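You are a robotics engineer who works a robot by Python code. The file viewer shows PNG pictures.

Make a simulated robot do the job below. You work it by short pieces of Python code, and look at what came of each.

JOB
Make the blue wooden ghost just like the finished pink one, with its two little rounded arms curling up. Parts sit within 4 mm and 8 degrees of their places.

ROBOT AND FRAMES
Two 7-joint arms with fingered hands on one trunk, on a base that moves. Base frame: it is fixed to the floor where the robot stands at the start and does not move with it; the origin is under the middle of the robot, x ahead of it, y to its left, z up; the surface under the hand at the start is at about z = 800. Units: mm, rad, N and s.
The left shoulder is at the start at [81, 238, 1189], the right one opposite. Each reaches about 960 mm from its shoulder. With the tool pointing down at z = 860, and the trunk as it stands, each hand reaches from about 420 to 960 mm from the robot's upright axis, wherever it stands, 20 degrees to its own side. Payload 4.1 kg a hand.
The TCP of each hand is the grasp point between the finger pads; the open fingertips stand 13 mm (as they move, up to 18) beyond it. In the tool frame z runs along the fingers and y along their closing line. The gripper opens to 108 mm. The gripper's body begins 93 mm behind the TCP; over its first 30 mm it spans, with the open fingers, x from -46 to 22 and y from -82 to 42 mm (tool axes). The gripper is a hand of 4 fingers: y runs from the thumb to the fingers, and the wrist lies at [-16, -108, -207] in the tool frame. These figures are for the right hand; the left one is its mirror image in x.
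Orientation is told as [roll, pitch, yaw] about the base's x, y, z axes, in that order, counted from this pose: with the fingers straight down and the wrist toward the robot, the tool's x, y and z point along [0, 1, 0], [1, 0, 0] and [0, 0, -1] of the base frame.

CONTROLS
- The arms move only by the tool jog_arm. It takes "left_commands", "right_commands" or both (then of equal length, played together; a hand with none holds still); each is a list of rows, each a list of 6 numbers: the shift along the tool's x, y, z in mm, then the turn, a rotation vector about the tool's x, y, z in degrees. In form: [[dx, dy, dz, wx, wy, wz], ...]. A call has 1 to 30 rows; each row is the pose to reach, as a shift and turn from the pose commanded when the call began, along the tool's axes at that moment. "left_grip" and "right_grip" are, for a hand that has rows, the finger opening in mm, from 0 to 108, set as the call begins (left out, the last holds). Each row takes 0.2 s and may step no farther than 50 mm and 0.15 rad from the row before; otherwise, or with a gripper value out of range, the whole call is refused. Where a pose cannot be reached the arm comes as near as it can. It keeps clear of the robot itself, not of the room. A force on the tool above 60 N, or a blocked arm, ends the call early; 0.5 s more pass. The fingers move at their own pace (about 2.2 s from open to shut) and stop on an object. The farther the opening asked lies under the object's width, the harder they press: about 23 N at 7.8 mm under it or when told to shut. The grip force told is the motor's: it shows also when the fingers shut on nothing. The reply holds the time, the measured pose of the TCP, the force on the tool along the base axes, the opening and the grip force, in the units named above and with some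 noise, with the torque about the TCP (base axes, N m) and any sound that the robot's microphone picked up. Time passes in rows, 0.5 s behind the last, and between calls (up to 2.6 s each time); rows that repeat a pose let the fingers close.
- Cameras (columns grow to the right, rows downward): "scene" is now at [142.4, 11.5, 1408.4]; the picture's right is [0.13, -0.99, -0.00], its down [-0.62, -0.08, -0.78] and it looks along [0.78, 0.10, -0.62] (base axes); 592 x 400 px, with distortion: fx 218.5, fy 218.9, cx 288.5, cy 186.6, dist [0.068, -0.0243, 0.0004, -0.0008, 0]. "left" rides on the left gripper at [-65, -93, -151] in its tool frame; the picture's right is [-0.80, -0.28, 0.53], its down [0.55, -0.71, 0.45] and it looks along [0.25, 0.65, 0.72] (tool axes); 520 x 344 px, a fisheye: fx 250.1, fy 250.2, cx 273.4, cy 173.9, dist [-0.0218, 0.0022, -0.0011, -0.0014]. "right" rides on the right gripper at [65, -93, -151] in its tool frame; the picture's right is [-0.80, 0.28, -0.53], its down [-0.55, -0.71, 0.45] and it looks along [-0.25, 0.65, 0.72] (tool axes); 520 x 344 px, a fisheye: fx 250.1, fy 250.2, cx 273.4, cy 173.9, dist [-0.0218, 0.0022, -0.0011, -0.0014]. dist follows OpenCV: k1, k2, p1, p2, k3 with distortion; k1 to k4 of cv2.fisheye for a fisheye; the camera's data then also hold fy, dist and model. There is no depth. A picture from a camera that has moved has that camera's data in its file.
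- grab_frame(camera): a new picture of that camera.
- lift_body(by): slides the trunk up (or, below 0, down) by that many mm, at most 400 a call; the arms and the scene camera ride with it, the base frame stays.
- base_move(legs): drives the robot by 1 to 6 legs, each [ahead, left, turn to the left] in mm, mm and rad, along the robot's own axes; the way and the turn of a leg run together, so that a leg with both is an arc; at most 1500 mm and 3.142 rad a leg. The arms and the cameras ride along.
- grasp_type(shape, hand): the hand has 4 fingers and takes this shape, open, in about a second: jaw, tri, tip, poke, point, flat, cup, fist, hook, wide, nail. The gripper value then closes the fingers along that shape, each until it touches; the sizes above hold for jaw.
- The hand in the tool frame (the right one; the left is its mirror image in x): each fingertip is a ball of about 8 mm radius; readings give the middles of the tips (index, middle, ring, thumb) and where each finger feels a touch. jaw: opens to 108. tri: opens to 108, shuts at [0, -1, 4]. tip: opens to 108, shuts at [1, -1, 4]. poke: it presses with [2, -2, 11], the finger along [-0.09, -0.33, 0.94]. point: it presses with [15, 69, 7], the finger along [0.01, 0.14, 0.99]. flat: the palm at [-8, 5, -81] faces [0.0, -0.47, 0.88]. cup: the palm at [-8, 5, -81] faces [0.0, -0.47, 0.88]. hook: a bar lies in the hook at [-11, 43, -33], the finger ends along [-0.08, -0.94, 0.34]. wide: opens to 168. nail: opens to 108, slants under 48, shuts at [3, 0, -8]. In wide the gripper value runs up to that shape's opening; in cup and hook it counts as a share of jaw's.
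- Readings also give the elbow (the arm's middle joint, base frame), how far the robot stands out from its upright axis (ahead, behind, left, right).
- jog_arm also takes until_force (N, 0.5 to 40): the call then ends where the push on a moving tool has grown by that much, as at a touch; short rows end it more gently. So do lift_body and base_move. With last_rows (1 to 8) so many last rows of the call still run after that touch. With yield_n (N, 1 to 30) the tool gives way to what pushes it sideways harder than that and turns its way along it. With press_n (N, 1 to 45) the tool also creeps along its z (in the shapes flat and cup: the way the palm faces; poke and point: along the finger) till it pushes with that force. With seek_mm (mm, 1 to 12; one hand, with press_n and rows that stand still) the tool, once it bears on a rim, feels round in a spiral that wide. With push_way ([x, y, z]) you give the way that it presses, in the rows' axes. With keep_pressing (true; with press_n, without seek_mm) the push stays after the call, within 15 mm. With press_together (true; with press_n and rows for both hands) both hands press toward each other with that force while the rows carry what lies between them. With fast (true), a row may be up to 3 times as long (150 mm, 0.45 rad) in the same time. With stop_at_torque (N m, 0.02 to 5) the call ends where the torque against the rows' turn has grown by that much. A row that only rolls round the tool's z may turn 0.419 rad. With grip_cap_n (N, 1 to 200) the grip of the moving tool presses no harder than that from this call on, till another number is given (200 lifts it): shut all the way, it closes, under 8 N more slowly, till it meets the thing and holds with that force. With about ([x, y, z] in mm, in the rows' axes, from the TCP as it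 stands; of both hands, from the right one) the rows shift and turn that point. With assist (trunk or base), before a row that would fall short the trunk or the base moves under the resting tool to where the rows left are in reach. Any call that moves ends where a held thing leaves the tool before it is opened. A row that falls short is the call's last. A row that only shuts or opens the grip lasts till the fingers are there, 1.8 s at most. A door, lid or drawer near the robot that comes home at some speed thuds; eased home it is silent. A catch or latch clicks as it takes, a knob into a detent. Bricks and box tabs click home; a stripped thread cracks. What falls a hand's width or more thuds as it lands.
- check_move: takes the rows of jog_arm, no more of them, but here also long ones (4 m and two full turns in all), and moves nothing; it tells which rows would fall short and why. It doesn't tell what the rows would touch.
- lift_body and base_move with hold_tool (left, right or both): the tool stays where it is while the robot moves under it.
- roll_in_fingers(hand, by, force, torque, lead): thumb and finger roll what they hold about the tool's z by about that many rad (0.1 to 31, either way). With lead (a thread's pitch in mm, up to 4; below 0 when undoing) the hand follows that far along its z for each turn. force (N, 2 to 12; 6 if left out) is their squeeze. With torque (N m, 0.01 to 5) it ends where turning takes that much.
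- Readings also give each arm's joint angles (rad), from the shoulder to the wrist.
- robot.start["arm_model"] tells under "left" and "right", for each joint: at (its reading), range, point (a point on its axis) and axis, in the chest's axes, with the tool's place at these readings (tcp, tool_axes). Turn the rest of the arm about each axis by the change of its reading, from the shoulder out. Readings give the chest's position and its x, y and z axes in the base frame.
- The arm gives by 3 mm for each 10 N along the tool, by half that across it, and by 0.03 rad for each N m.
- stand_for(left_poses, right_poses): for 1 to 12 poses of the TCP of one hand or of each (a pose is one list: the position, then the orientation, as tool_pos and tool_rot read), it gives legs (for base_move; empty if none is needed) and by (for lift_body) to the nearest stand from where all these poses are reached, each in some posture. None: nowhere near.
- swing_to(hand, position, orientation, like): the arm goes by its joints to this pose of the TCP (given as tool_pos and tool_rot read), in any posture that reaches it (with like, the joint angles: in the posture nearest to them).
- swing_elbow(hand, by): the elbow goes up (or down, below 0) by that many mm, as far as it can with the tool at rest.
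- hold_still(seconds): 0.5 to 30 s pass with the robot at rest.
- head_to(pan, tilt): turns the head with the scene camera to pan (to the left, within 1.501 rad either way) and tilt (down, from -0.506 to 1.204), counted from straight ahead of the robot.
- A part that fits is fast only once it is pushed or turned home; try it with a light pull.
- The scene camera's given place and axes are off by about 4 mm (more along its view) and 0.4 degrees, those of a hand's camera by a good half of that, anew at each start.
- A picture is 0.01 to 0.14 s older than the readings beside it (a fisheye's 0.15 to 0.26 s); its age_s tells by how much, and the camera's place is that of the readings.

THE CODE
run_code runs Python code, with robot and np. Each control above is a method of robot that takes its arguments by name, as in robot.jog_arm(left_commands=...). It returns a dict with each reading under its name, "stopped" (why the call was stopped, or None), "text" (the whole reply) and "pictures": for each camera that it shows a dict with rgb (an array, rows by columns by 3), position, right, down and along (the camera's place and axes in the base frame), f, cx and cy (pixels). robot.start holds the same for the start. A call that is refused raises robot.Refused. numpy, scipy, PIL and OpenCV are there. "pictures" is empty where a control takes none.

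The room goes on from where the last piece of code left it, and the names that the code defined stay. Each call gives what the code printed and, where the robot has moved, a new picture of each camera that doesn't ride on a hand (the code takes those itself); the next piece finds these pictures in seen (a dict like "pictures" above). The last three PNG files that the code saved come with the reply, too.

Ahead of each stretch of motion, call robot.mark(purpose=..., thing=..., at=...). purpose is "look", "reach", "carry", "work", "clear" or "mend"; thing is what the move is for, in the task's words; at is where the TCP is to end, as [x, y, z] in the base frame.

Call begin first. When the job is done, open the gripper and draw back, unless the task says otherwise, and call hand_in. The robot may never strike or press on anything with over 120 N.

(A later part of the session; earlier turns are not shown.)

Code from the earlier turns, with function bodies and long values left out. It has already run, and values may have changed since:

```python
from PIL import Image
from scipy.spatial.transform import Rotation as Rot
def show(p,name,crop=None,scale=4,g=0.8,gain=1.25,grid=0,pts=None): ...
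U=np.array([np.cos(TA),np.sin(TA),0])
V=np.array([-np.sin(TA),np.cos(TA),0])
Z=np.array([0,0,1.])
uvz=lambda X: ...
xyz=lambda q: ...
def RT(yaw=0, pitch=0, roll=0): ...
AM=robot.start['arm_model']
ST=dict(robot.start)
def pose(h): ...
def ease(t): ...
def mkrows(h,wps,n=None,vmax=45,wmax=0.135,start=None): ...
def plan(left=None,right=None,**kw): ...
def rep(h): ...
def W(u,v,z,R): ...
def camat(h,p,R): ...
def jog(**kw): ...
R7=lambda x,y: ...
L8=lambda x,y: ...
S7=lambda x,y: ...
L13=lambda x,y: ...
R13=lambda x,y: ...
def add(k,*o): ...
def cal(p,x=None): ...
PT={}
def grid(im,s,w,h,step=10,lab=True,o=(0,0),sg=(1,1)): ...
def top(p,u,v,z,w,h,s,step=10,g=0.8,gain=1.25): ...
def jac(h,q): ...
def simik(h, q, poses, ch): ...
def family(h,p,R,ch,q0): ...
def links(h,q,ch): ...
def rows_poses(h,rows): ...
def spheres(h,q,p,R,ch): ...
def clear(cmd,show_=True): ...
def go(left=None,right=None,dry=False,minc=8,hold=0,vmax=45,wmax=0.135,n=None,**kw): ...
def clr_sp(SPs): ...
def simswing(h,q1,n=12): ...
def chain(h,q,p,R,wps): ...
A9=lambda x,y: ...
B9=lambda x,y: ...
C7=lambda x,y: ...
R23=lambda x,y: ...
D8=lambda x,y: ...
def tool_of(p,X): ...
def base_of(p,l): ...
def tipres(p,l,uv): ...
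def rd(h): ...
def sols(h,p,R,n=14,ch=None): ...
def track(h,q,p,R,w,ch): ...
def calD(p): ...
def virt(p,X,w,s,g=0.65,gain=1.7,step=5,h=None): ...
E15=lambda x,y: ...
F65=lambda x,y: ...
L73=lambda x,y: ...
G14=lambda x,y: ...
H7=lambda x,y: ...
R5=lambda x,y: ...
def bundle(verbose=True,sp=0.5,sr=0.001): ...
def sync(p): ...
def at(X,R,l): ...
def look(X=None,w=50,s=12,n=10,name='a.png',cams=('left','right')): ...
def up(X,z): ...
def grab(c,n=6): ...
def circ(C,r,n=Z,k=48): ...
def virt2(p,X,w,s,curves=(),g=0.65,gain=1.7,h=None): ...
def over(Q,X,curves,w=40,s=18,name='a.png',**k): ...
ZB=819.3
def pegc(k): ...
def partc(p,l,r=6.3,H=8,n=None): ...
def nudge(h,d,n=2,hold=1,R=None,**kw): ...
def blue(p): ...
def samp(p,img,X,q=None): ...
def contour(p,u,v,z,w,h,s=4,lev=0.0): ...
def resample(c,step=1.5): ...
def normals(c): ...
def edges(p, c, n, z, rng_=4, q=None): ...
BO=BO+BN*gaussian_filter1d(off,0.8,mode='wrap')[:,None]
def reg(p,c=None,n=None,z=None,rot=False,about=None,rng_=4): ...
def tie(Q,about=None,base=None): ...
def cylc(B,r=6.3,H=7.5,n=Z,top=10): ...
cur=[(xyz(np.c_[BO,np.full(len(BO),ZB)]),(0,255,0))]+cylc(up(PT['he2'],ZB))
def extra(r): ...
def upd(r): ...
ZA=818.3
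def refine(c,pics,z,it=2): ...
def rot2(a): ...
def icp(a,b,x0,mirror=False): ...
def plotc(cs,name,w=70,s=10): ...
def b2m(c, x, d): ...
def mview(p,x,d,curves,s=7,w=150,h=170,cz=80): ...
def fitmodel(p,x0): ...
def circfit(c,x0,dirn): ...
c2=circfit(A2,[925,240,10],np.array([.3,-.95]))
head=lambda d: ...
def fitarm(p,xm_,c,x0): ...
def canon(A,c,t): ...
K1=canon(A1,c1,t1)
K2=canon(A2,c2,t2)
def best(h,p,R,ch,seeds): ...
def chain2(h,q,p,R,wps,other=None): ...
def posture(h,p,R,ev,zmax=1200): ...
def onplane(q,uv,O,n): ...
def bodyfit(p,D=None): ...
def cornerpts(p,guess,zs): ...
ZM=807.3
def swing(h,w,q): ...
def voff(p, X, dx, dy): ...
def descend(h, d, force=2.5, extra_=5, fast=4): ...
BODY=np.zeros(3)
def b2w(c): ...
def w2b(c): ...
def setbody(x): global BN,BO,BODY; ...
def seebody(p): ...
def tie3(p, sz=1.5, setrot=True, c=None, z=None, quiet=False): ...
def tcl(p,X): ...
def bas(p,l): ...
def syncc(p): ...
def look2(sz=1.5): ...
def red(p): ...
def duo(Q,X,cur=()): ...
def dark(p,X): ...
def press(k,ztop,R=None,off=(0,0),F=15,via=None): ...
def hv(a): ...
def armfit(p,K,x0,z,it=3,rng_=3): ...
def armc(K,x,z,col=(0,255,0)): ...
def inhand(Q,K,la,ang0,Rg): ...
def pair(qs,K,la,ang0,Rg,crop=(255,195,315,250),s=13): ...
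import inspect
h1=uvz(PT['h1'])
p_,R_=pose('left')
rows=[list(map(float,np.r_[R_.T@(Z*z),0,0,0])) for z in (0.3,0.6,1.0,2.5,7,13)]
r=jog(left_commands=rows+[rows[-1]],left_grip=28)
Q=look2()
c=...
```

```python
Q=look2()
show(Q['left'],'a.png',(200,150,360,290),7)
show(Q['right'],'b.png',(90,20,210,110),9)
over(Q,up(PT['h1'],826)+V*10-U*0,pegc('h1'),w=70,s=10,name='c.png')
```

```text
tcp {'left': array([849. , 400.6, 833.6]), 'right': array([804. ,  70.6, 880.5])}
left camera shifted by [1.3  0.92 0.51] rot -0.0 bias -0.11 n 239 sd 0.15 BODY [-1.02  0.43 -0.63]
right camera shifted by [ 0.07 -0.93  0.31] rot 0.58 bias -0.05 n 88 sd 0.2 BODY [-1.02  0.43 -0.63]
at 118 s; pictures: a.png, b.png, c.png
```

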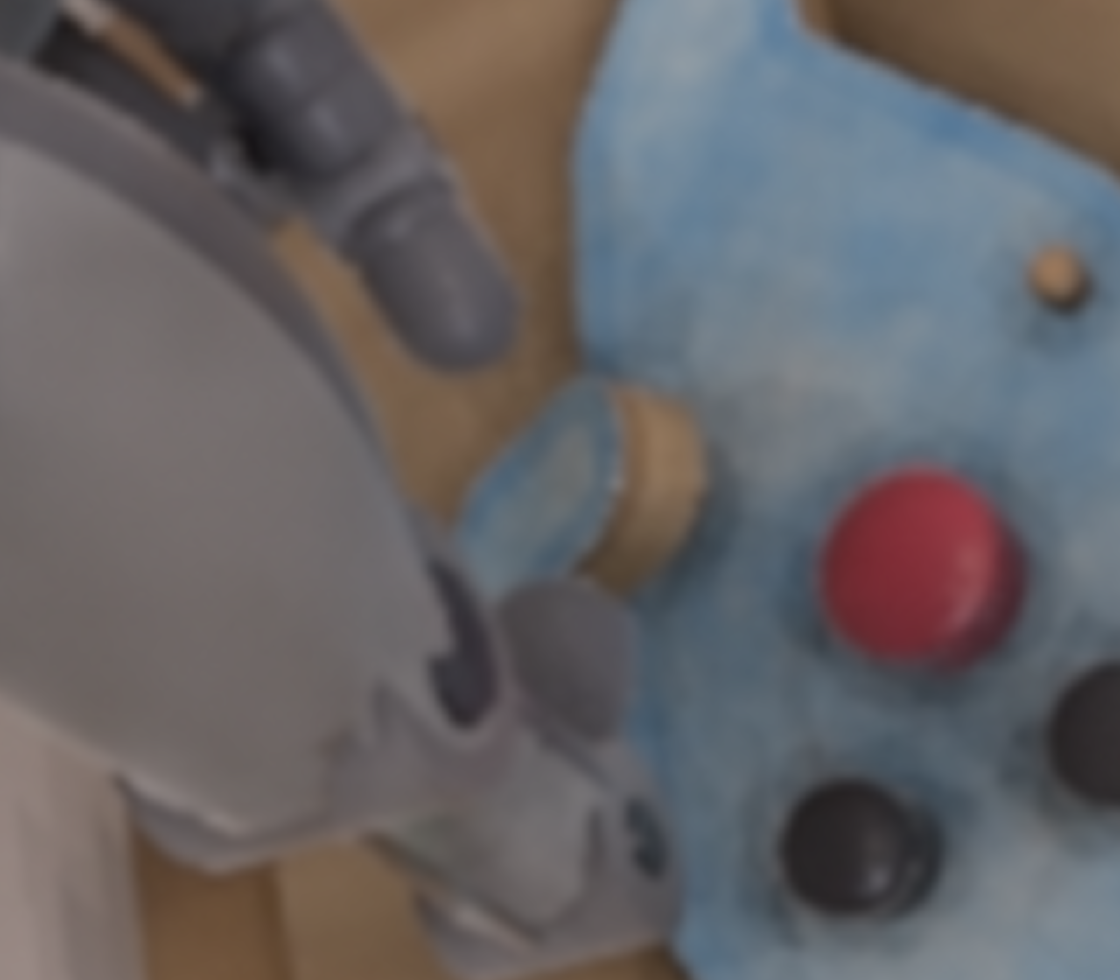

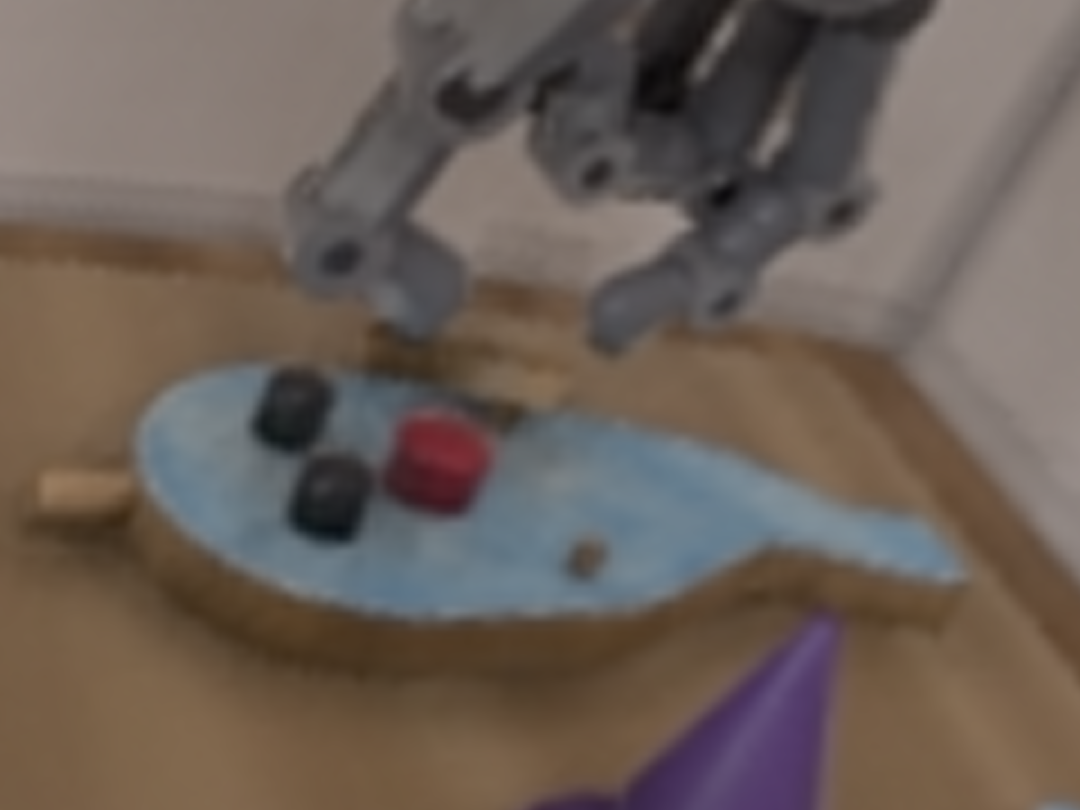

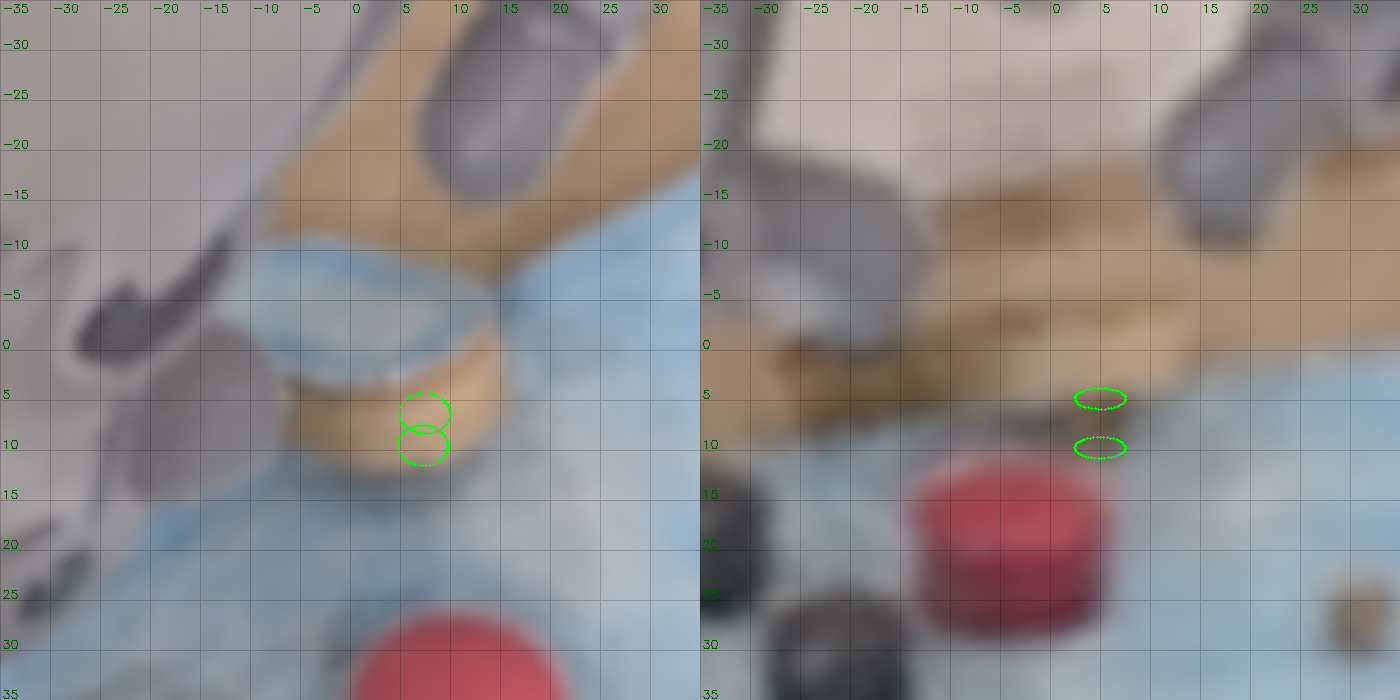

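```python
print(BO[(BO[:,1]>390)&(BO[:,0]>825)&(BO[:,0]<880)][::2].round(1))
print(K1[::6].round(1)); print(uvz(PT['h1']),uvz(PT['h2']))
import matplotlib; matplotlib.use('Agg'); import matplotlib.pyplot as plt
plt.figure(figsize=(9,11)); plt.plot(-BO[:,1],BO[:,0],'b.',ms=2)
c=K1@rot2(110.6+BODY[2]).T+h1[:2]; plt.plot(-c[:,1],c[:,0],'g.',ms=2)
h2=uvz(PT['h2']); c=K2@rot2(249.4+BODY[2]).T+h2[:2]; plt.plot(-c[:,1],c[:,0],'g.',ms=2)
for k in['h1','h2','hm','he1','he2']: a=uvz(PT[k]); plt.plot(-a[1],a[0],'ro')
plt.axis('equal'); plt.grid(); plt.savefig('a.png',dpi=80)
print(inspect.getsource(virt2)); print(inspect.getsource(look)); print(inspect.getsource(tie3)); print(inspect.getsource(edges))
```

```text
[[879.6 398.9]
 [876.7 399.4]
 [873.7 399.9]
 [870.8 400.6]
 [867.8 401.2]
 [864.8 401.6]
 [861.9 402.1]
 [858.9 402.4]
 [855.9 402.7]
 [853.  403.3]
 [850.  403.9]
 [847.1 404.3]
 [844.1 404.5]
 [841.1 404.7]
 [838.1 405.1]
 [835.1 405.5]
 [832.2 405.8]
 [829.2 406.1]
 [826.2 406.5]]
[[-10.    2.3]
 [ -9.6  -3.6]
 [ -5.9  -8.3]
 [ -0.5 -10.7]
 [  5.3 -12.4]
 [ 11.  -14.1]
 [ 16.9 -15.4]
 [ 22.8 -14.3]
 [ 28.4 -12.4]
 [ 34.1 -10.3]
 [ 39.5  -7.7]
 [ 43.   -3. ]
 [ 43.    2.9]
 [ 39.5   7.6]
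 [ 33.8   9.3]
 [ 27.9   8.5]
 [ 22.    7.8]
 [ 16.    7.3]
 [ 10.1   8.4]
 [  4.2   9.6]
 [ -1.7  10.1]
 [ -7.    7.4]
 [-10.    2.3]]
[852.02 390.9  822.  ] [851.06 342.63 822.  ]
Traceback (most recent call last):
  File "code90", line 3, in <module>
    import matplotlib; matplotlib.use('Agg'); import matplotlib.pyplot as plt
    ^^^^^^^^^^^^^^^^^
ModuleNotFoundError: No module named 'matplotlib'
at 118 s; pictures: none, as the robot has not moved
```

```python
def tipped(K,x,side=1,th=11):
    # x=(u,v,heading) flat pose, tipped about the body's edge till the tip meets the mat
    c=K@rot2(x[2]).T+x[:2]
    m=(BO[:,0]>838)&(BO[:,0]<856)&((BO[:,1]-366)*side>0); a,b=np.polyfit(BO[m,0],BO[m,1],1)
    e=np.array([1,a,0])/np.hypot(1,a); n=np.array([-a,1,0])/np.hypot(1,a)*side; P0=np.array([847,a*847+b,ZB])
    B=np.c_[c,np.full(len(c),ZB)]; d=((B-P0)@n).max(); ang=np.arcsin((ZB-ZM)/d)
    M=Rot.from_rotvec(np.cross([0,0,1],n)*ang).as_matrix()
    f=lambda Y:(Y-P0)@M.T+P0
    return f(B),f(B+[0,0,th]),f(np.array([[x[0],x[1],ZB]])),np.degrees(ang),M
def tcur(K,x,side=1):
    b,t,hc,a,M=tipped(K,np.array(x,float),side); print('tilt',round(a,1),'hole',hc.round(1))
    return [(xyz(b),(255,255,0)),(xyz(t),(255,0,0))]
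over(Q,up(PT['h1'],826)+V*10,tcur(K1,[h1[0],h1[1],110])+pegc('h1'),w=70,s=10,name='a.png')
over(Q,up(PT['h1'],826)+V*10,tcur(K1,[h1[0],h1[1]+1,120])+pegc('h1'),w=70,s=10,name='b.png')
```

```text
tilt 26.2 hole [[852.2 392.2 824.8]]
tilt 28.7 hole [[852.2 393.3 824.8]]
at 118 s; pictures: a.png, b.png
```

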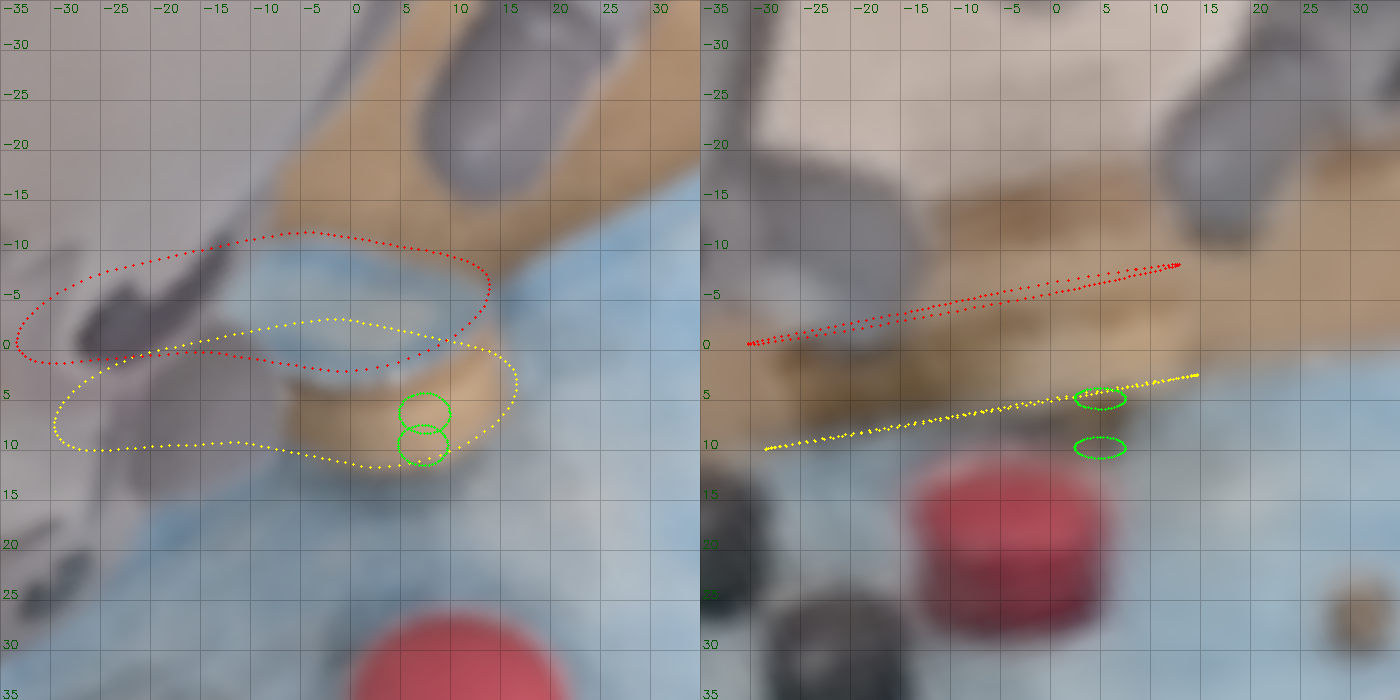

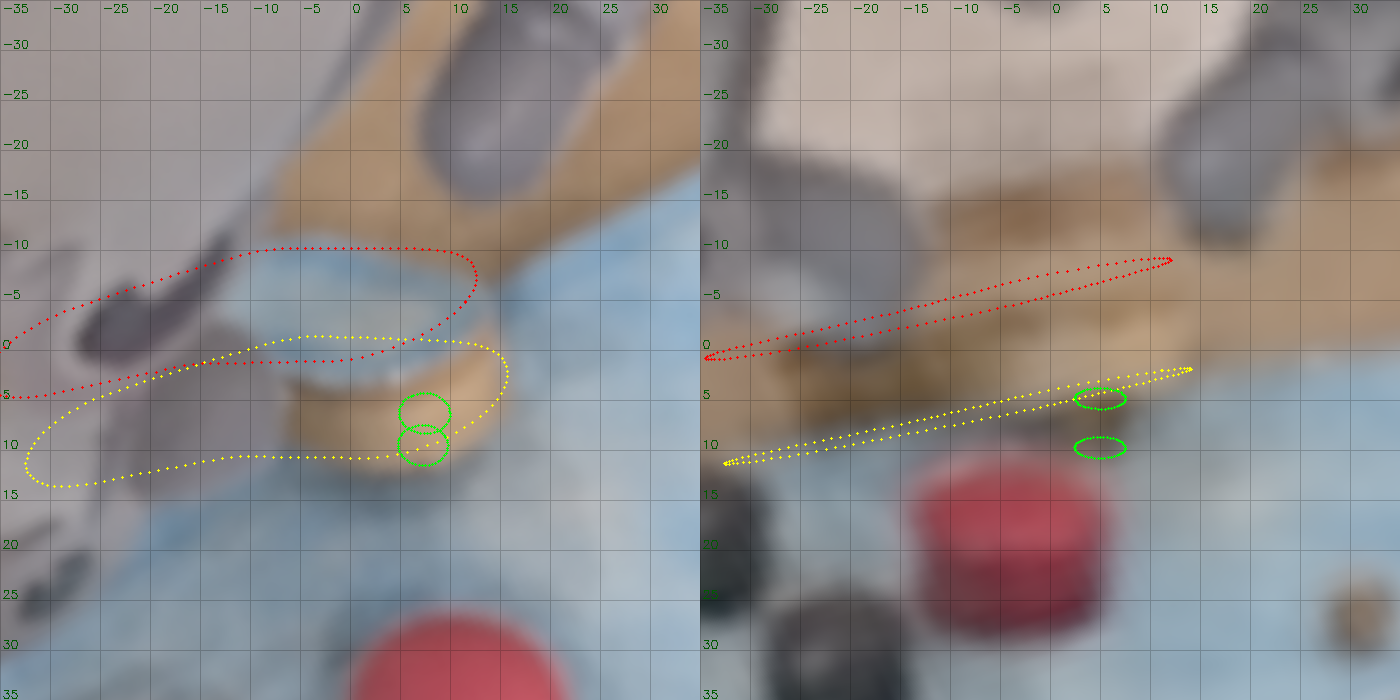

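```python
Rp=RT(-6,1,2); LP=[-3.7,0,1.0]
w=at(xyz([851.0,400.5,840.5]),Rp,LP)
robot.mark(purpose='mend',thing='first arm',at=w[0].tolist())
p_,R_=pose('left')
go(left=[(up(p_,840),R_),w],n=4)
r=jog(left_commands=[[0]*6],left_grip=0,grip_cap_n=10); rd('left')
Q=look2()
over(Q,up(PT['h1'],826)+V*10,tcur(K1,[h1[0],h1[1],110])+pegc('h1'),w=70,s=10,name='a.png')
print(uvz(bas(Q['left'],LP)))
```

```text
left 4 rows {'lwall': (9, 'cyl', 3), 'bwall': (134, 'fing', 0), 'table': (79, 'fing', 0), 'lever': (75, 'elbow', 3), 'model': (319, 'cam', 0)} maxerr 0.0 0.0 q [ 0.39  0.3   0.15  1.54  0.33 -1.3  -0.16] elbow [426. 337. 955.]
arms (np.float64(200.53239715162715), 'cam', 'fing', 0)
left uvz [851.3 402.4 841.6] roll,pitch,yaw [ 2.2  0.7 -5.9] F [-0.5  0.6  0. ] w 28.4 gf 0.1 elbow [423. 335. 955.] q [ 0.38  0.3   0.15  1.57  0.32 -1.31 -0.15]
  tips [[-2.8, 22.2, -7.9], [8.8, -3.7, -50.5], [26.8, -7.0, -59.8], [0.7, -22.1, -8.3]]
left uvz [851.5 403.  841.3] roll,pitch,yaw [ 2.2  0.7 -5.9] F [ 0.7  0.2 -0.2] w 0.0 gf 10.3 elbow [421. 338. 952.] q [ 0.38  0.3   0.15  1.56  0.32 -1.31 -0.15]
  tips [-4.0, 5.6, -7.8] [-2.4, -6.1, -8.8] touch None M [0.0, -0.02, -0.03]
tcp {'left': array([850.4, 403.1, 840.7]), 'right': array([804. ,  70.7, 880.5])}
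left camera shifted by [ 1.94  1.47 -0.33] rot -0.0 bias -0.02 n 258 sd 0.17 BODY [-1.03  0.46 -0.69]
right camera shifted by [ 0.12 -0.98  0.37] rot 0.53 bias -0.07 n 90 sd 0.2 BODY [-1.03  0.46 -0.69]
tilt 26.2 hole [[852.2 392.2 824.8]]
[851.96 400.98 839.2 ]
at 121 s; pictures: scene, a.png
```

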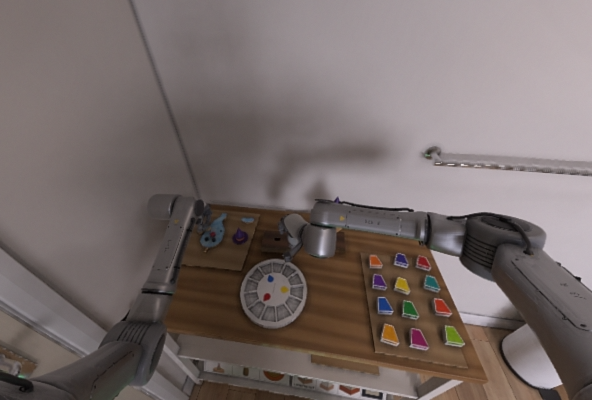

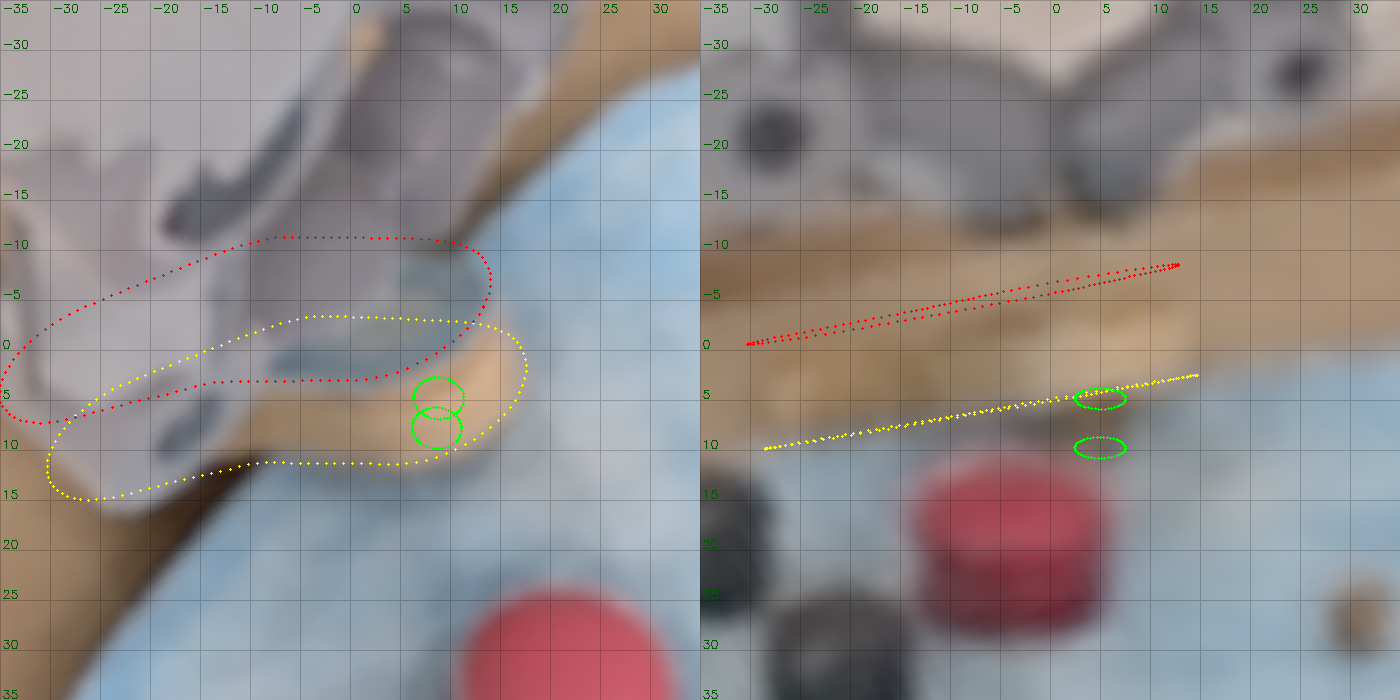

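```python
X0=uvz(bas(Q['left'],LP)); p_,R_=pose('left')
pts=[[851.3,398.5,837.3],[851.3,397,835.9],[851.3,395.6,834.6],[851.3,394.3,833.3],[851.3,393.1,832.1],[851.3,392.1,831.0],[851.3,391.4,830.0],[851.3,391.2,829.0],[851.3,391.2,828.0]]
robot.mark(purpose='mend',thing='first arm',at=at(xyz(pts[-3]),R_,LP)[0].tolist())
rows=[list(map(float,np.r_[R_.T@xyz(np.array(a)-X0),0,0,0])) for a in pts]
r=upd(robot.jog_arm(left_commands=rows,until_force=2.5)); print(r['stopped']); rd('left')
Q=look2(); print(uvz(bas(Q['left'],LP)))
h1=uvz(PT['h1'])
over(Q,up(PT['h1'],826)+V*10,[armc(K1,[h1[0],h1[1],110.6+BODY[2]],830.3,(255,0,0)),armc(K1,[h1[0],h1[1],110.6+BODY[2]],819.3,(255,255,0))],w=70,s=10,name='a.png')
```

```text
None
left uvz [850.3 392.2 831.7] roll,pitch,yaw [ 2.2  0.7 -5.9] F [ 0.5 -0.1  2.1] w 0.0 gf 10.2 elbow [418. 328. 948.] q [ 0.37  0.28  0.14  1.56  0.3  -1.28 -0.14]
  tips [-4.0, 5.6, -7.8] [-2.4, -6.1, -8.8] touch None M [-0.04, -0.01, 0.02]
tcp {'left': array([848.9, 392.7, 830.8]), 'right': array([803.9,  70.7, 880.7])}
left camera shifted by [ 2.59  2.03 -0.35] rot -0.0 bias -0.04 n 226 sd 0.16 BODY [-1.02  0.44 -0.64]
right camera shifted by [ 0.03 -1.22  0.46] rot 0.42 bias -0.07 n 81 sd 0.2 BODY [-1.02  0.44 -0.64]
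[851.18 391.11 829.35]
at 123 s; pictures: scene, a.png
```

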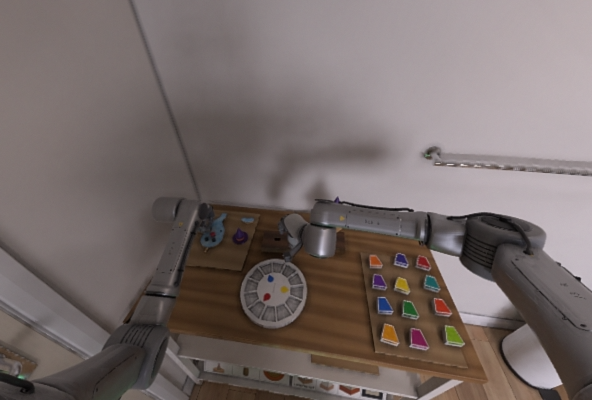

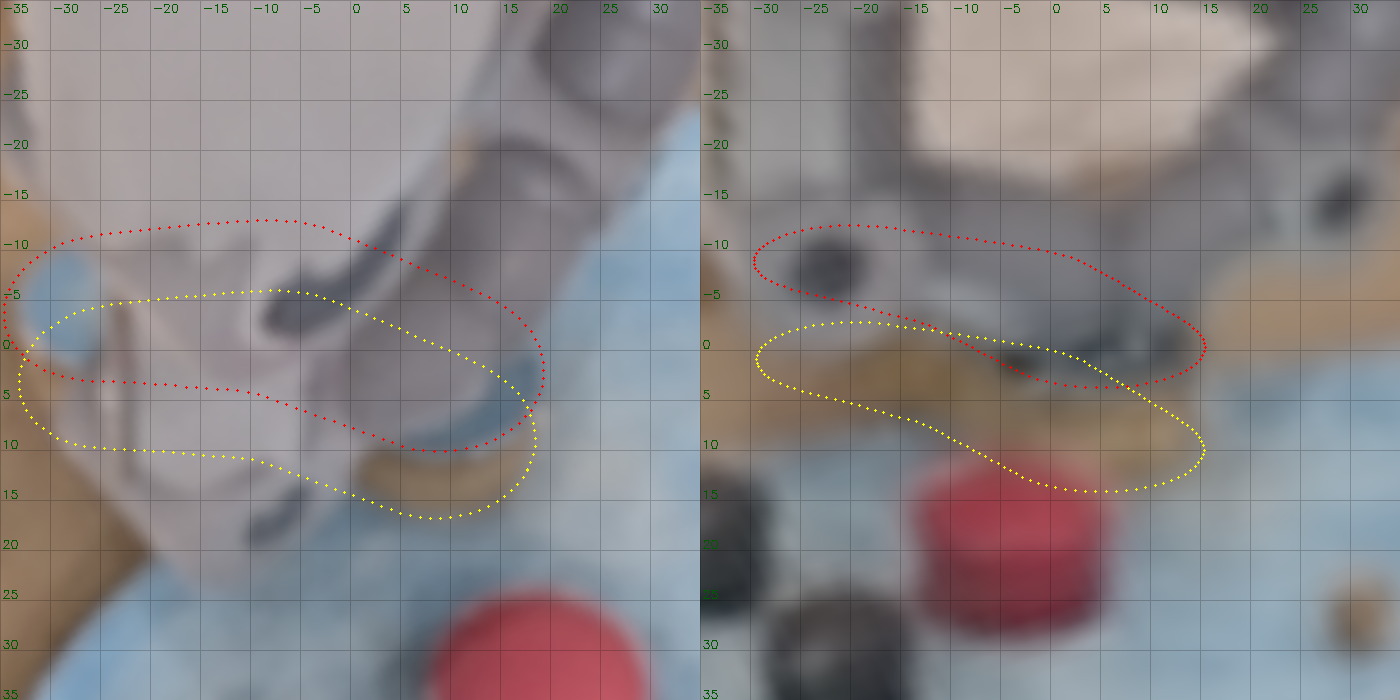

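```python
robot.mark(purpose='work',thing='first arm',at=(pose('left')[0]-Z*2).tolist())
p_,R_=pose('left'); rows=[list(map(float,np.r_[R_.T@(-Z*z-U*0.2*z),0,0,0])) for z in np.arange(1.5,11,1.5)]
r=upd(robot.jog_arm(left_commands=rows,until_force=13)); print((r['stopped'] or '')[:70]); rd('left')
Q=look2(); print(uvz(bas(Q['left'],LP)))
h1=uvz(PT['h1'])
over(Q,up(PT['h1'],826)+V*10,[armc(K1,[h1[0],h1[1],110.6+BODY[2]],830.3,(255,0,0)),armc(K1,[h1[0],h1[1],110.6+BODY[2]],819.3,(255,255,0))],w=70,s=10,name='a.png')
```

```text
HEARD snap
stopped in row 7 (left hand): the force on the tool changed by as much
left uvz [851.8 393.6 830.1] roll,pitch,yaw [ 2.1  1.3 -5.8] F [-0.3  0.8  3.4] w 0.0 gf 10.7 elbow [419. 328. 948.] q [ 0.37  0.28  0.14  1.56  0.3  -1.27 -0.14]
  tips [-4.0, 5.6, -7.8] [-2.4, -6.1, -8.8] touch None M [-0.03, 0.05, -0.03]
tcp {'left': array([849.9, 394.2, 830.1]), 'right': array([803.8,  70.5, 880.9])}
left camera shifted by [ 2.59  1.06 -0.22] rot -0.0 bias -0.03 n 226 sd 0.15 BODY [-1.    0.4  -0.55]
right camera shifted by [ 0.06 -1.94  0.12] rot 0.29 bias -0.03 n 91 sd 0.23 BODY [-1.    0.4  -0.55]
[852.16 391.66 828.7 ]
at 125 s; pictures: scene, a.png
```

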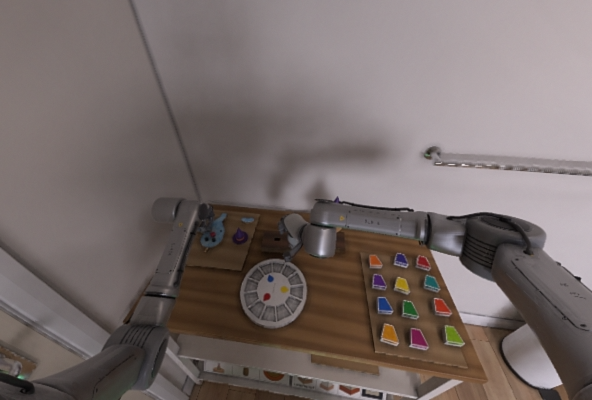

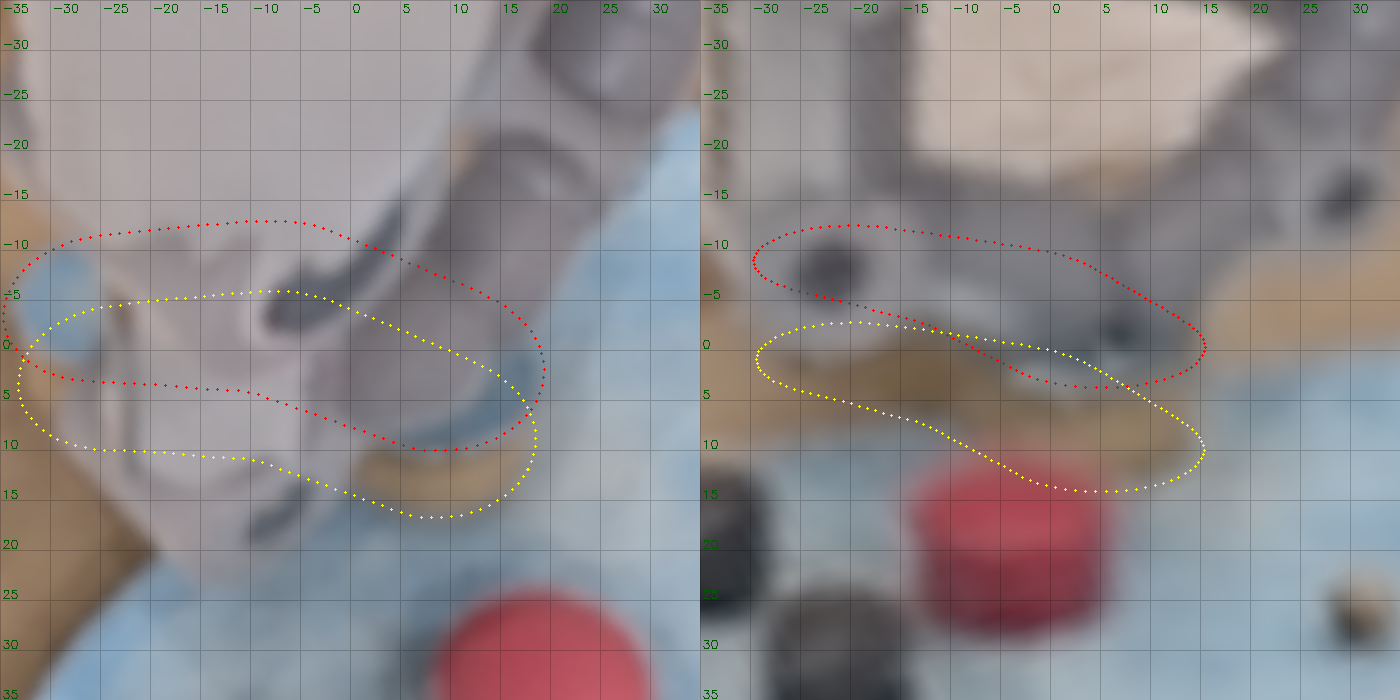

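```python
print(np.array(AM['right']['range']),np.array(AM['left']['range']))
print(K2[::6].round(1), c2 if 'c2' in globals() else None)
p_,R_=pose('left'); q_=np.array(ST['left_joint angles'])
Rg2=RT(-9,0,0)
_=chain2('left',q_,p_,R_,[('go',[(up(p_,850),R_),W(905,310,862,RT(-8)),W(920.8,263,835,Rg2)]),('down',[W(920.8,263,808,Rg2)]),
 ('carry',[W(921,265,835,Rg2),W(915,290,860,RT(15)),W(880,335,860,RT(80)),W(847,322,845,RT(140)),W(846,322,832,RT(146))]),('place',[W(846,322,820,RT(146))])])
```

```text
[[-1.15  2.97]
 [-0.4   2.57]
 [-2.57  2.57]
 [ 0.03  2.51]
 [-2.86  2.86]
 [-2.01  2.01]
 [-3.    3.  ]] [[-1.15  2.97]
 [-0.4   2.57]
 [-2.57  2.57]
 [ 0.03  2.51]
 [-2.86  2.86]
 [-2.01  2.01]
 [-3.    3.  ]]
[[  1.1 -10.3]
 [  7.   -9.2]
 [ 12.9  -8. ]
 [ 18.8  -7.3]
 [ 24.7  -8.2]
 [ 30.7  -9. ]
 [ 36.6  -9. ]
 [ 41.6  -5.7]
 [ 43.4  -0.1]
 [ 41.6   5.5]
 [ 36.8   9. ]
 [ 31.1  10.8]
 [ 25.4  12.8]
 [ 19.8  14.7]
 [ 13.9  14.6]
 [  8.1  12.9]
 [  2.4  11.2]
 [ -3.4   9.5]
 [ -8.2   6. ]
 [-10.2   0.5]
 [ -8.6  -5.2]
 [ -4.3  -9.3]] [926.08 240.28  10.18]
go err 0.0 0.0 [ 0.56  0.15  0.01  1.32  0.2  -1.22 -0.03] [485. 266. 978.] {'lwall': (19, 'cyl')} (94, 'cam', 'fing', 7)
down err 0.0 0.0 [ 0.55  0.15  0.    1.26  0.2  -1.15 -0.04] [481. 264. 975.] {} (88, 'cam', 'fing', 2)
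carry err 0.0 0.0 [ 1.08  0.06  0.55  0.31 -0.66 -1.88  2.54] [ 607.  199. 1123.] {} (68, 'fore', 'cam', 24)
place err 0.0 0.0 [ 1.11  0.08  0.54  0.19 -0.63 -1.81  2.59] [ 614.  205. 1137.] {} (101, 'elbow', 'cam', 0)
at 125 s; pictures: none, as the robot has not moved
```

```python
print({k:v for k,v in ST.items() if 'stand' in k or 'out' in k or 'chest' in k or 'base' in k})
for roll in (-10,-15,-20,15):
    print('roll',roll)
    Rg2=RT(-9,0,roll); 
    print(' wrist dir',uvz(Rg2@np.array([16,-108,-207.])).round(),uvz(RT(146,0,roll)@np.array([16,-108,-207.])).round())
    _=chain2('left',q_,p_,R_,[('go',[(up(p_,850),R_),W(905,310,862,RT(-8,0,roll*.7)),W(920.8,263,835,Rg2)]),('down',[W(920.8,263,808,Rg2)]),
 ('carry',[W(921,265,835,Rg2),W(915,290,860,RT(15,0,roll)),W(880,335,860,RT(80,0,roll)),W(847,322,845,RT(140,0,roll)),W(846,322,832,RT(146,0,roll))]),('place',[W(846,322,820,RT(146,0,roll))])])
```

```text
{'stands out': [725.0, 289.0, 460.0, 398.0], 'chest position': [174.4, -39.3, 1280.2], 'chest axes': [[0.9847, -0.1739, -0.0037], [0.1739, 0.9848, -0.0006], [0.0038, 0.0, 1.0]], "left joints allow a turn about the tool's z of": [1.745, -2.618], "right joints allow a turn about the tool's z of": [1.047, -1.047]}
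roll -10
 wrist dir [-99.  68. 201.] [  61. -103.  201.]
go err 0.0 0.0 [ 0.58  0.17  0.1   1.29  0.37 -1.24 -0.07] [491. 274. 983.] {'lwall': (19, 'cyl')} (122, 'cam', 'fing', 7)
down err 0.0 0.0 [ 0.57  0.17  0.09  1.23  0.38 -1.17 -0.09] [488. 272. 981.] {} (116, 'cam', 'fing', 2)
carry err 0.0 0.0 [ 0.98 -0.05  0.58  0.53 -0.86 -1.87  2.57] [ 581.  171. 1083.] {} (48, 'fore', 'cam', 27)
place err 0.0 0.0 [ 0.99 -0.04  0.58  0.47 -0.85 -1.83  2.6 ] [ 583.  174. 1086.] {} (67, 'elbow', 'cam', 0)
roll -15
 wrist dir [-96.  85. 196.] [  51. -118.  196.]
go err 0.0 0.0 [ 0.59  0.18  0.14  1.27  0.46 -1.25 -0.09] [494. 278. 987.] {'lwall': (19, 'cyl')} (137, 'cam', 'fing', 7)
down err 0.0 0.0 [ 0.59  0.18  0.14  1.2   0.46 -1.18 -0.12] [492. 277. 985.] {} (130, 'cam', 'fing', 2)
carry err 0.0 0.0 [ 0.95 -0.09  0.6   0.58 -0.96 -1.83  2.59] [ 570.  158. 1071.] {} (38, 'fore', 'cam', 28)
place err 0.0 0.0 [ 0.96 -0.08  0.6   0.53 -0.95 -1.81  2.62] [ 572.  162. 1073.] {} (53, 'fore', 'cam', 0)
roll -20
 wrist dir [-93. 102. 189.] [  42. -132.  189.]
go err 0.0 0.0 [ 0.6   0.19  0.18  1.24  0.54 -1.26 -0.11] [498. 282. 991.] {'lwall': (19, 'cyl')} (151, 'cam', 'fing', 7)
down err 0.0 0.0 [ 0.6   0.19  0.18  1.17  0.55 -1.2  -0.14] [497. 281. 989.] {} (145, 'cam', 'fing', 2)
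carry err 0.0 0.0 [ 0.93 -0.13  0.63  0.62 -1.07 -1.79  2.63] [ 560.  147. 1062.] {} (29, 'fore', 'cam', 29)
place err 0.0 0.0 [ 0.93 -0.13  0.63  0.58 -1.06 -1.77  2.66] [ 562.  150. 1063.] {} (39, 'fore', 'cam', 0)
roll 15
 wrist dir [-113.  -21.  204.] [111. -29. 204.]
go err 0.0 0.0 [ 0.55  0.13 -0.12  1.31 -0.07 -1.18  0.02] [477. 254. 971.] {'lwall': (19, 'cyl')} (53, 'cam', 'fing', 7)
down err 0.0 0.0 [ 0.53  0.12 -0.13  1.25 -0.08 -1.11  0.04] [473. 253. 968.] {} (51, 'cam', 'fing', 1)
carry err 110.9 14.2 [ 1.12  0.34 -0.9   0.4   1.08 -2.    2.67] [ 618.  262. 1149.] {'bwall': (15, 'cam')} (51, 'cam', 'fing', 0)
place err 65.9 11.3 [ 1.23  0.41 -1.66  0.47  1.81 -1.81  2.72] [ 625.  274. 1173.] {'bwall': (16, 'wrist')} (171, 'fore', 'hand', 2)
at 125 s; pictures: none, as the robot has not moved
```

```python
Rg2=RT(-9,0,-12); LN=np.array([-1.2,0,-6.8])
wh=at(xyz([920.0,260.5,834]),Rg2,LN)
robot.mark(purpose='reach',thing='second arm',at=at(xyz([920,260.5,815]),Rg2,LN)[0].tolist())
p_,R_=pose('left')
go(left=[(up(p_,846),R_),W(900,315,862,RT(-8,0,-8)),(up(wh[0],846),Rg2),wh],left_grip=33,hold=1)
Q=look()
print(armfit(Q['left'],K2,[926.1,240.3,93.7],ZA,rng_=5))
tie3(Q['right'],sz=.5)
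show(Q['left'],'a.png',None,2)
h1=uvz(PT['h1'])
print(armfit(Q['right'],K1,[h1[0],h1[1],110],830.3))
Image.fromarray(virt2(Q['right'],up(PT['h1'],826)+V*10,80,10,[armc(K1,[h1[0],h1[1],110.6+BODY[2]],830.3,(255,0,0))])).save('b.png')
```

```text
left 8 rows {'lwall': (19, 'cyl', 0), 'bwall': (63, 'hand', 5), 'table': (65, 'fing', 7), 'lever': (80, 'elbow', 0), 'model': (237, 'cam', 5)} maxerr 0.0 0.0 q [ 0.58  0.17  0.11  1.27  0.4  -1.23 -0.08] elbow [490. 274. 983.]
arms (np.float64(123.12051674831662), 'cam', 'fing', 6)
left uvz [917.  257.5 826.2] roll,pitch,yaw [-12.3  -0.8  -9.5] F [-0.4 -0.2  0.2] w 32.8 gf 0.0 elbow [485. 283. 981.] q [ 0.56  0.2   0.06  1.31  0.43 -1.24 -0.04]
  tips [[-2.1, 24.3, -6.6], [9.7, -4.0, -51.1], [27.1, -7.2, -59.1], [1.0, -24.4, -9.6]]
tcp {'left': array([917.8, 257.9, 826.6]), 'right': array([803.9,  70.4, 880.7])}
(array([926.58, 240.71,  94.31]), 81, 0.09, np.float64(0.0))
right camera shifted by [ 0.31 -0.97  0.63] rot 0.25 bias -0.07 n 86 sd 0.24 BODY [-1.    0.4  -0.55]
(array([851.99, 390.93, 110.  ]), 0, 0.0, np.float64(0.0))
at 127 s; pictures: scene, a.png, b.png
```

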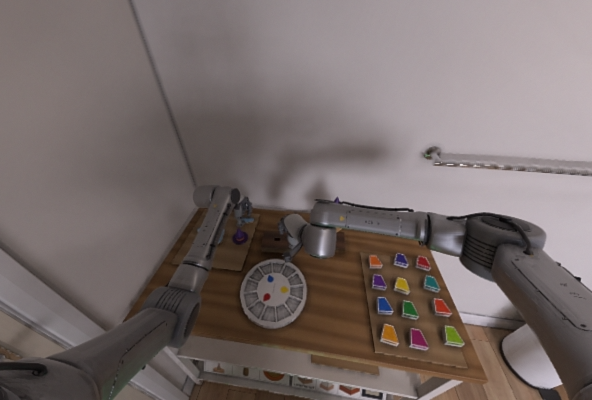

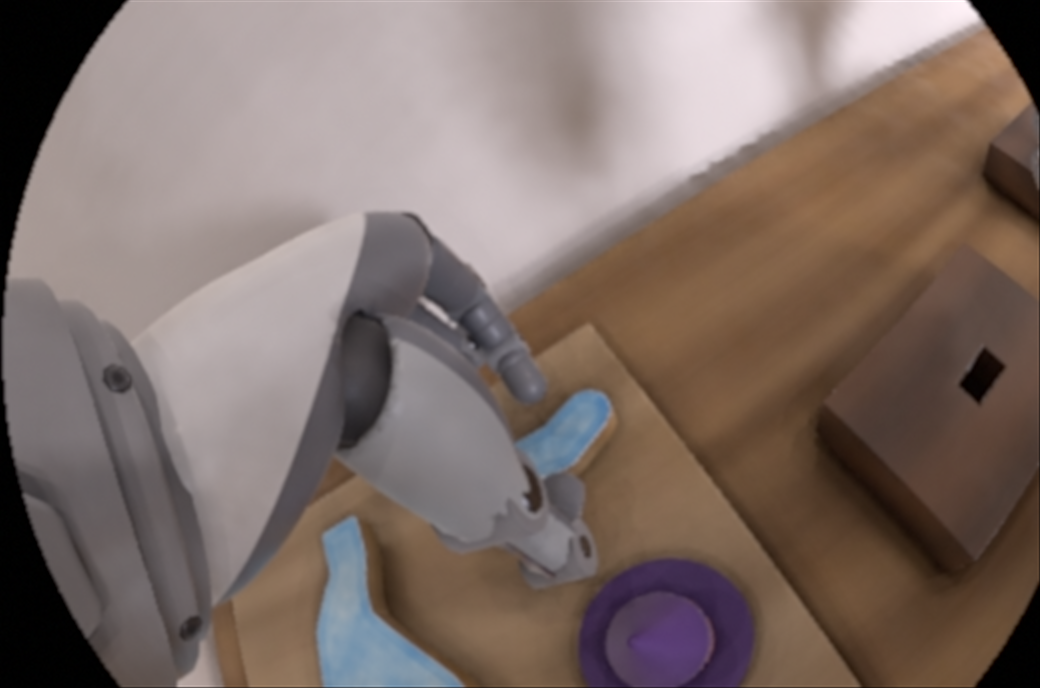

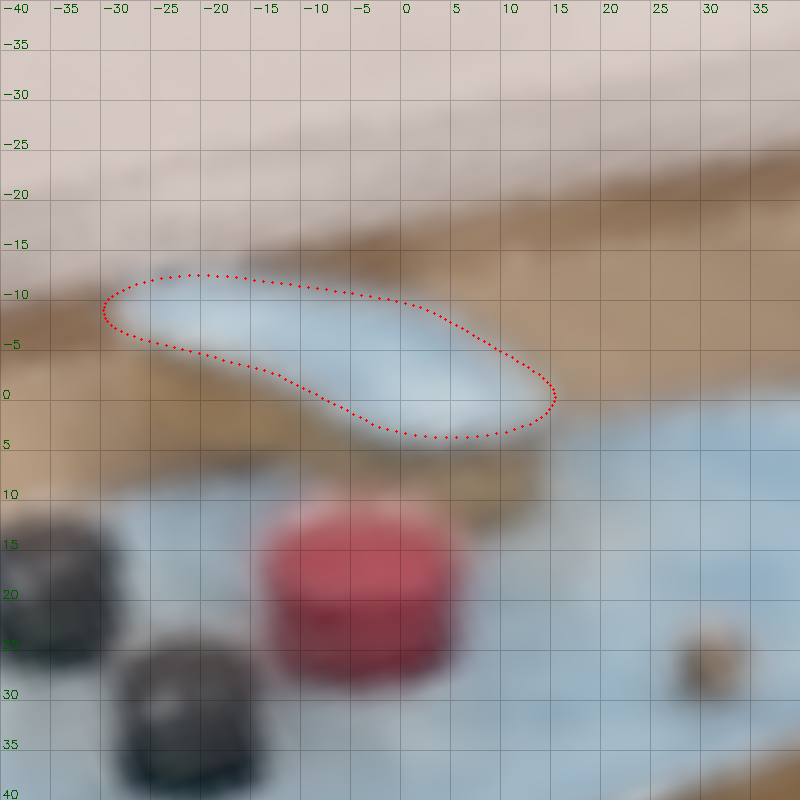

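```python
x2=np.array(armfit(Q['left'],K2,[926.1,240.3,93.7],ZA,rng_=5)[0]); tg=x2[:2]+rot2(x2[2])@np.array([21.8,3.1])
LN2=np.array([-2.0,-0.3,-8.0]); cur=uvz(bas(Q['left'],LN2)); print(tg,cur)
descend('left',xyz([tg[0]-cur[0],tg[1]-cur[1],816.0-cur[2]]))
Q=look(); print(armfit(Q['left'],K2,x2,ZA,rng_=4)); print(uvz(bas(Q['left'],LN2)))
tips=np.array(ST['left_fingertips']); 
over(Q,xyz([922,258,815]),[armc(K2,x2,ZA,(255,0,0)),(bas(Q['left'],tips[0]),(0,255,0)),(bas(Q['left'],tips[3]),(0,255,0))],w=80,s=9,name='a.png')
```

```text
Traceback (most recent call last):
  File "code98", line 2, in <module>
    LN2=np.array([-2.0,-0.3,-8.0]); cur=uvz(bas(Q['left'],LN2)); print(tg,cur)
                                            ~~~^^^^^^^^^^^^^^^
  File "code58", line 3, in bas
    def bas(p,l): return p['tcpc']+p['R']@np.array(l,float)
                         ~^^^^^^^^
KeyError: 'tcpc'
at 127 s; pictures: none, as the robot has not moved
```

```python
def bas(p,l): return p.get('tcpc',p['tcp'])+p['R']@np.array(l,float)
def tcl(p,X): return p['R'].T@(np.array(X,float)-p.get('tcpc',p['tcp']))
LN2=np.array([-2.0,-0.3,-8.0]); cur=uvz(bas(Q['left'],LN2)); print(tg,cur)
descend('left',xyz([tg[0]-cur[0],tg[1]-cur[1],816.0-cur[2]]))
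Q=look(); print(armfit(Q['left'],K2,x2,ZA,rng_=4)); print(uvz(bas(Q['left'],LN2)))
tips=np.array(ST['left_fingertips']); 
over(Q,xyz([922,258,815]),[armc(K2,x2,ZA,(255,0,0)),(bas(Q['left'],tips[0]),(0,255,0)),(bas(Q['left'],tips[3]),(0,255,0))],w=80,s=9,name='a.png')
```

```text
[921.85 262.22] [917.6  257.7  834.85]
stop: stopped in row 7 (left hand): the force on the tool changed 
left uvz [924.3 261.2 808.7] roll,pitch,yaw [-12.2  -0.7  -9.5] F [-0.6 -0.9  1.9] w 32.3 gf 0.2 elbow [487. 284. 986.] q [ 0.57  0.2   0.06  1.24  0.45 -1.19 -0.07]
  tips [-0.3, 23.7, -8.1] [1.0, -24.4, -9.6] touch [[4.0, 20.2, 0.4], None, None, None] M [0.0, -0.03, -0.01]
tcp {'left': array([922.2, 262.8, 809.2]), 'right': array([804. ,  70.4, 880.6])}
(array([926.72, 240.26,  93.79]), 84, 0.13, np.float64(0.06))
[922.   262.52 817.45]
at 129 s; pictures: scene, a.png
```

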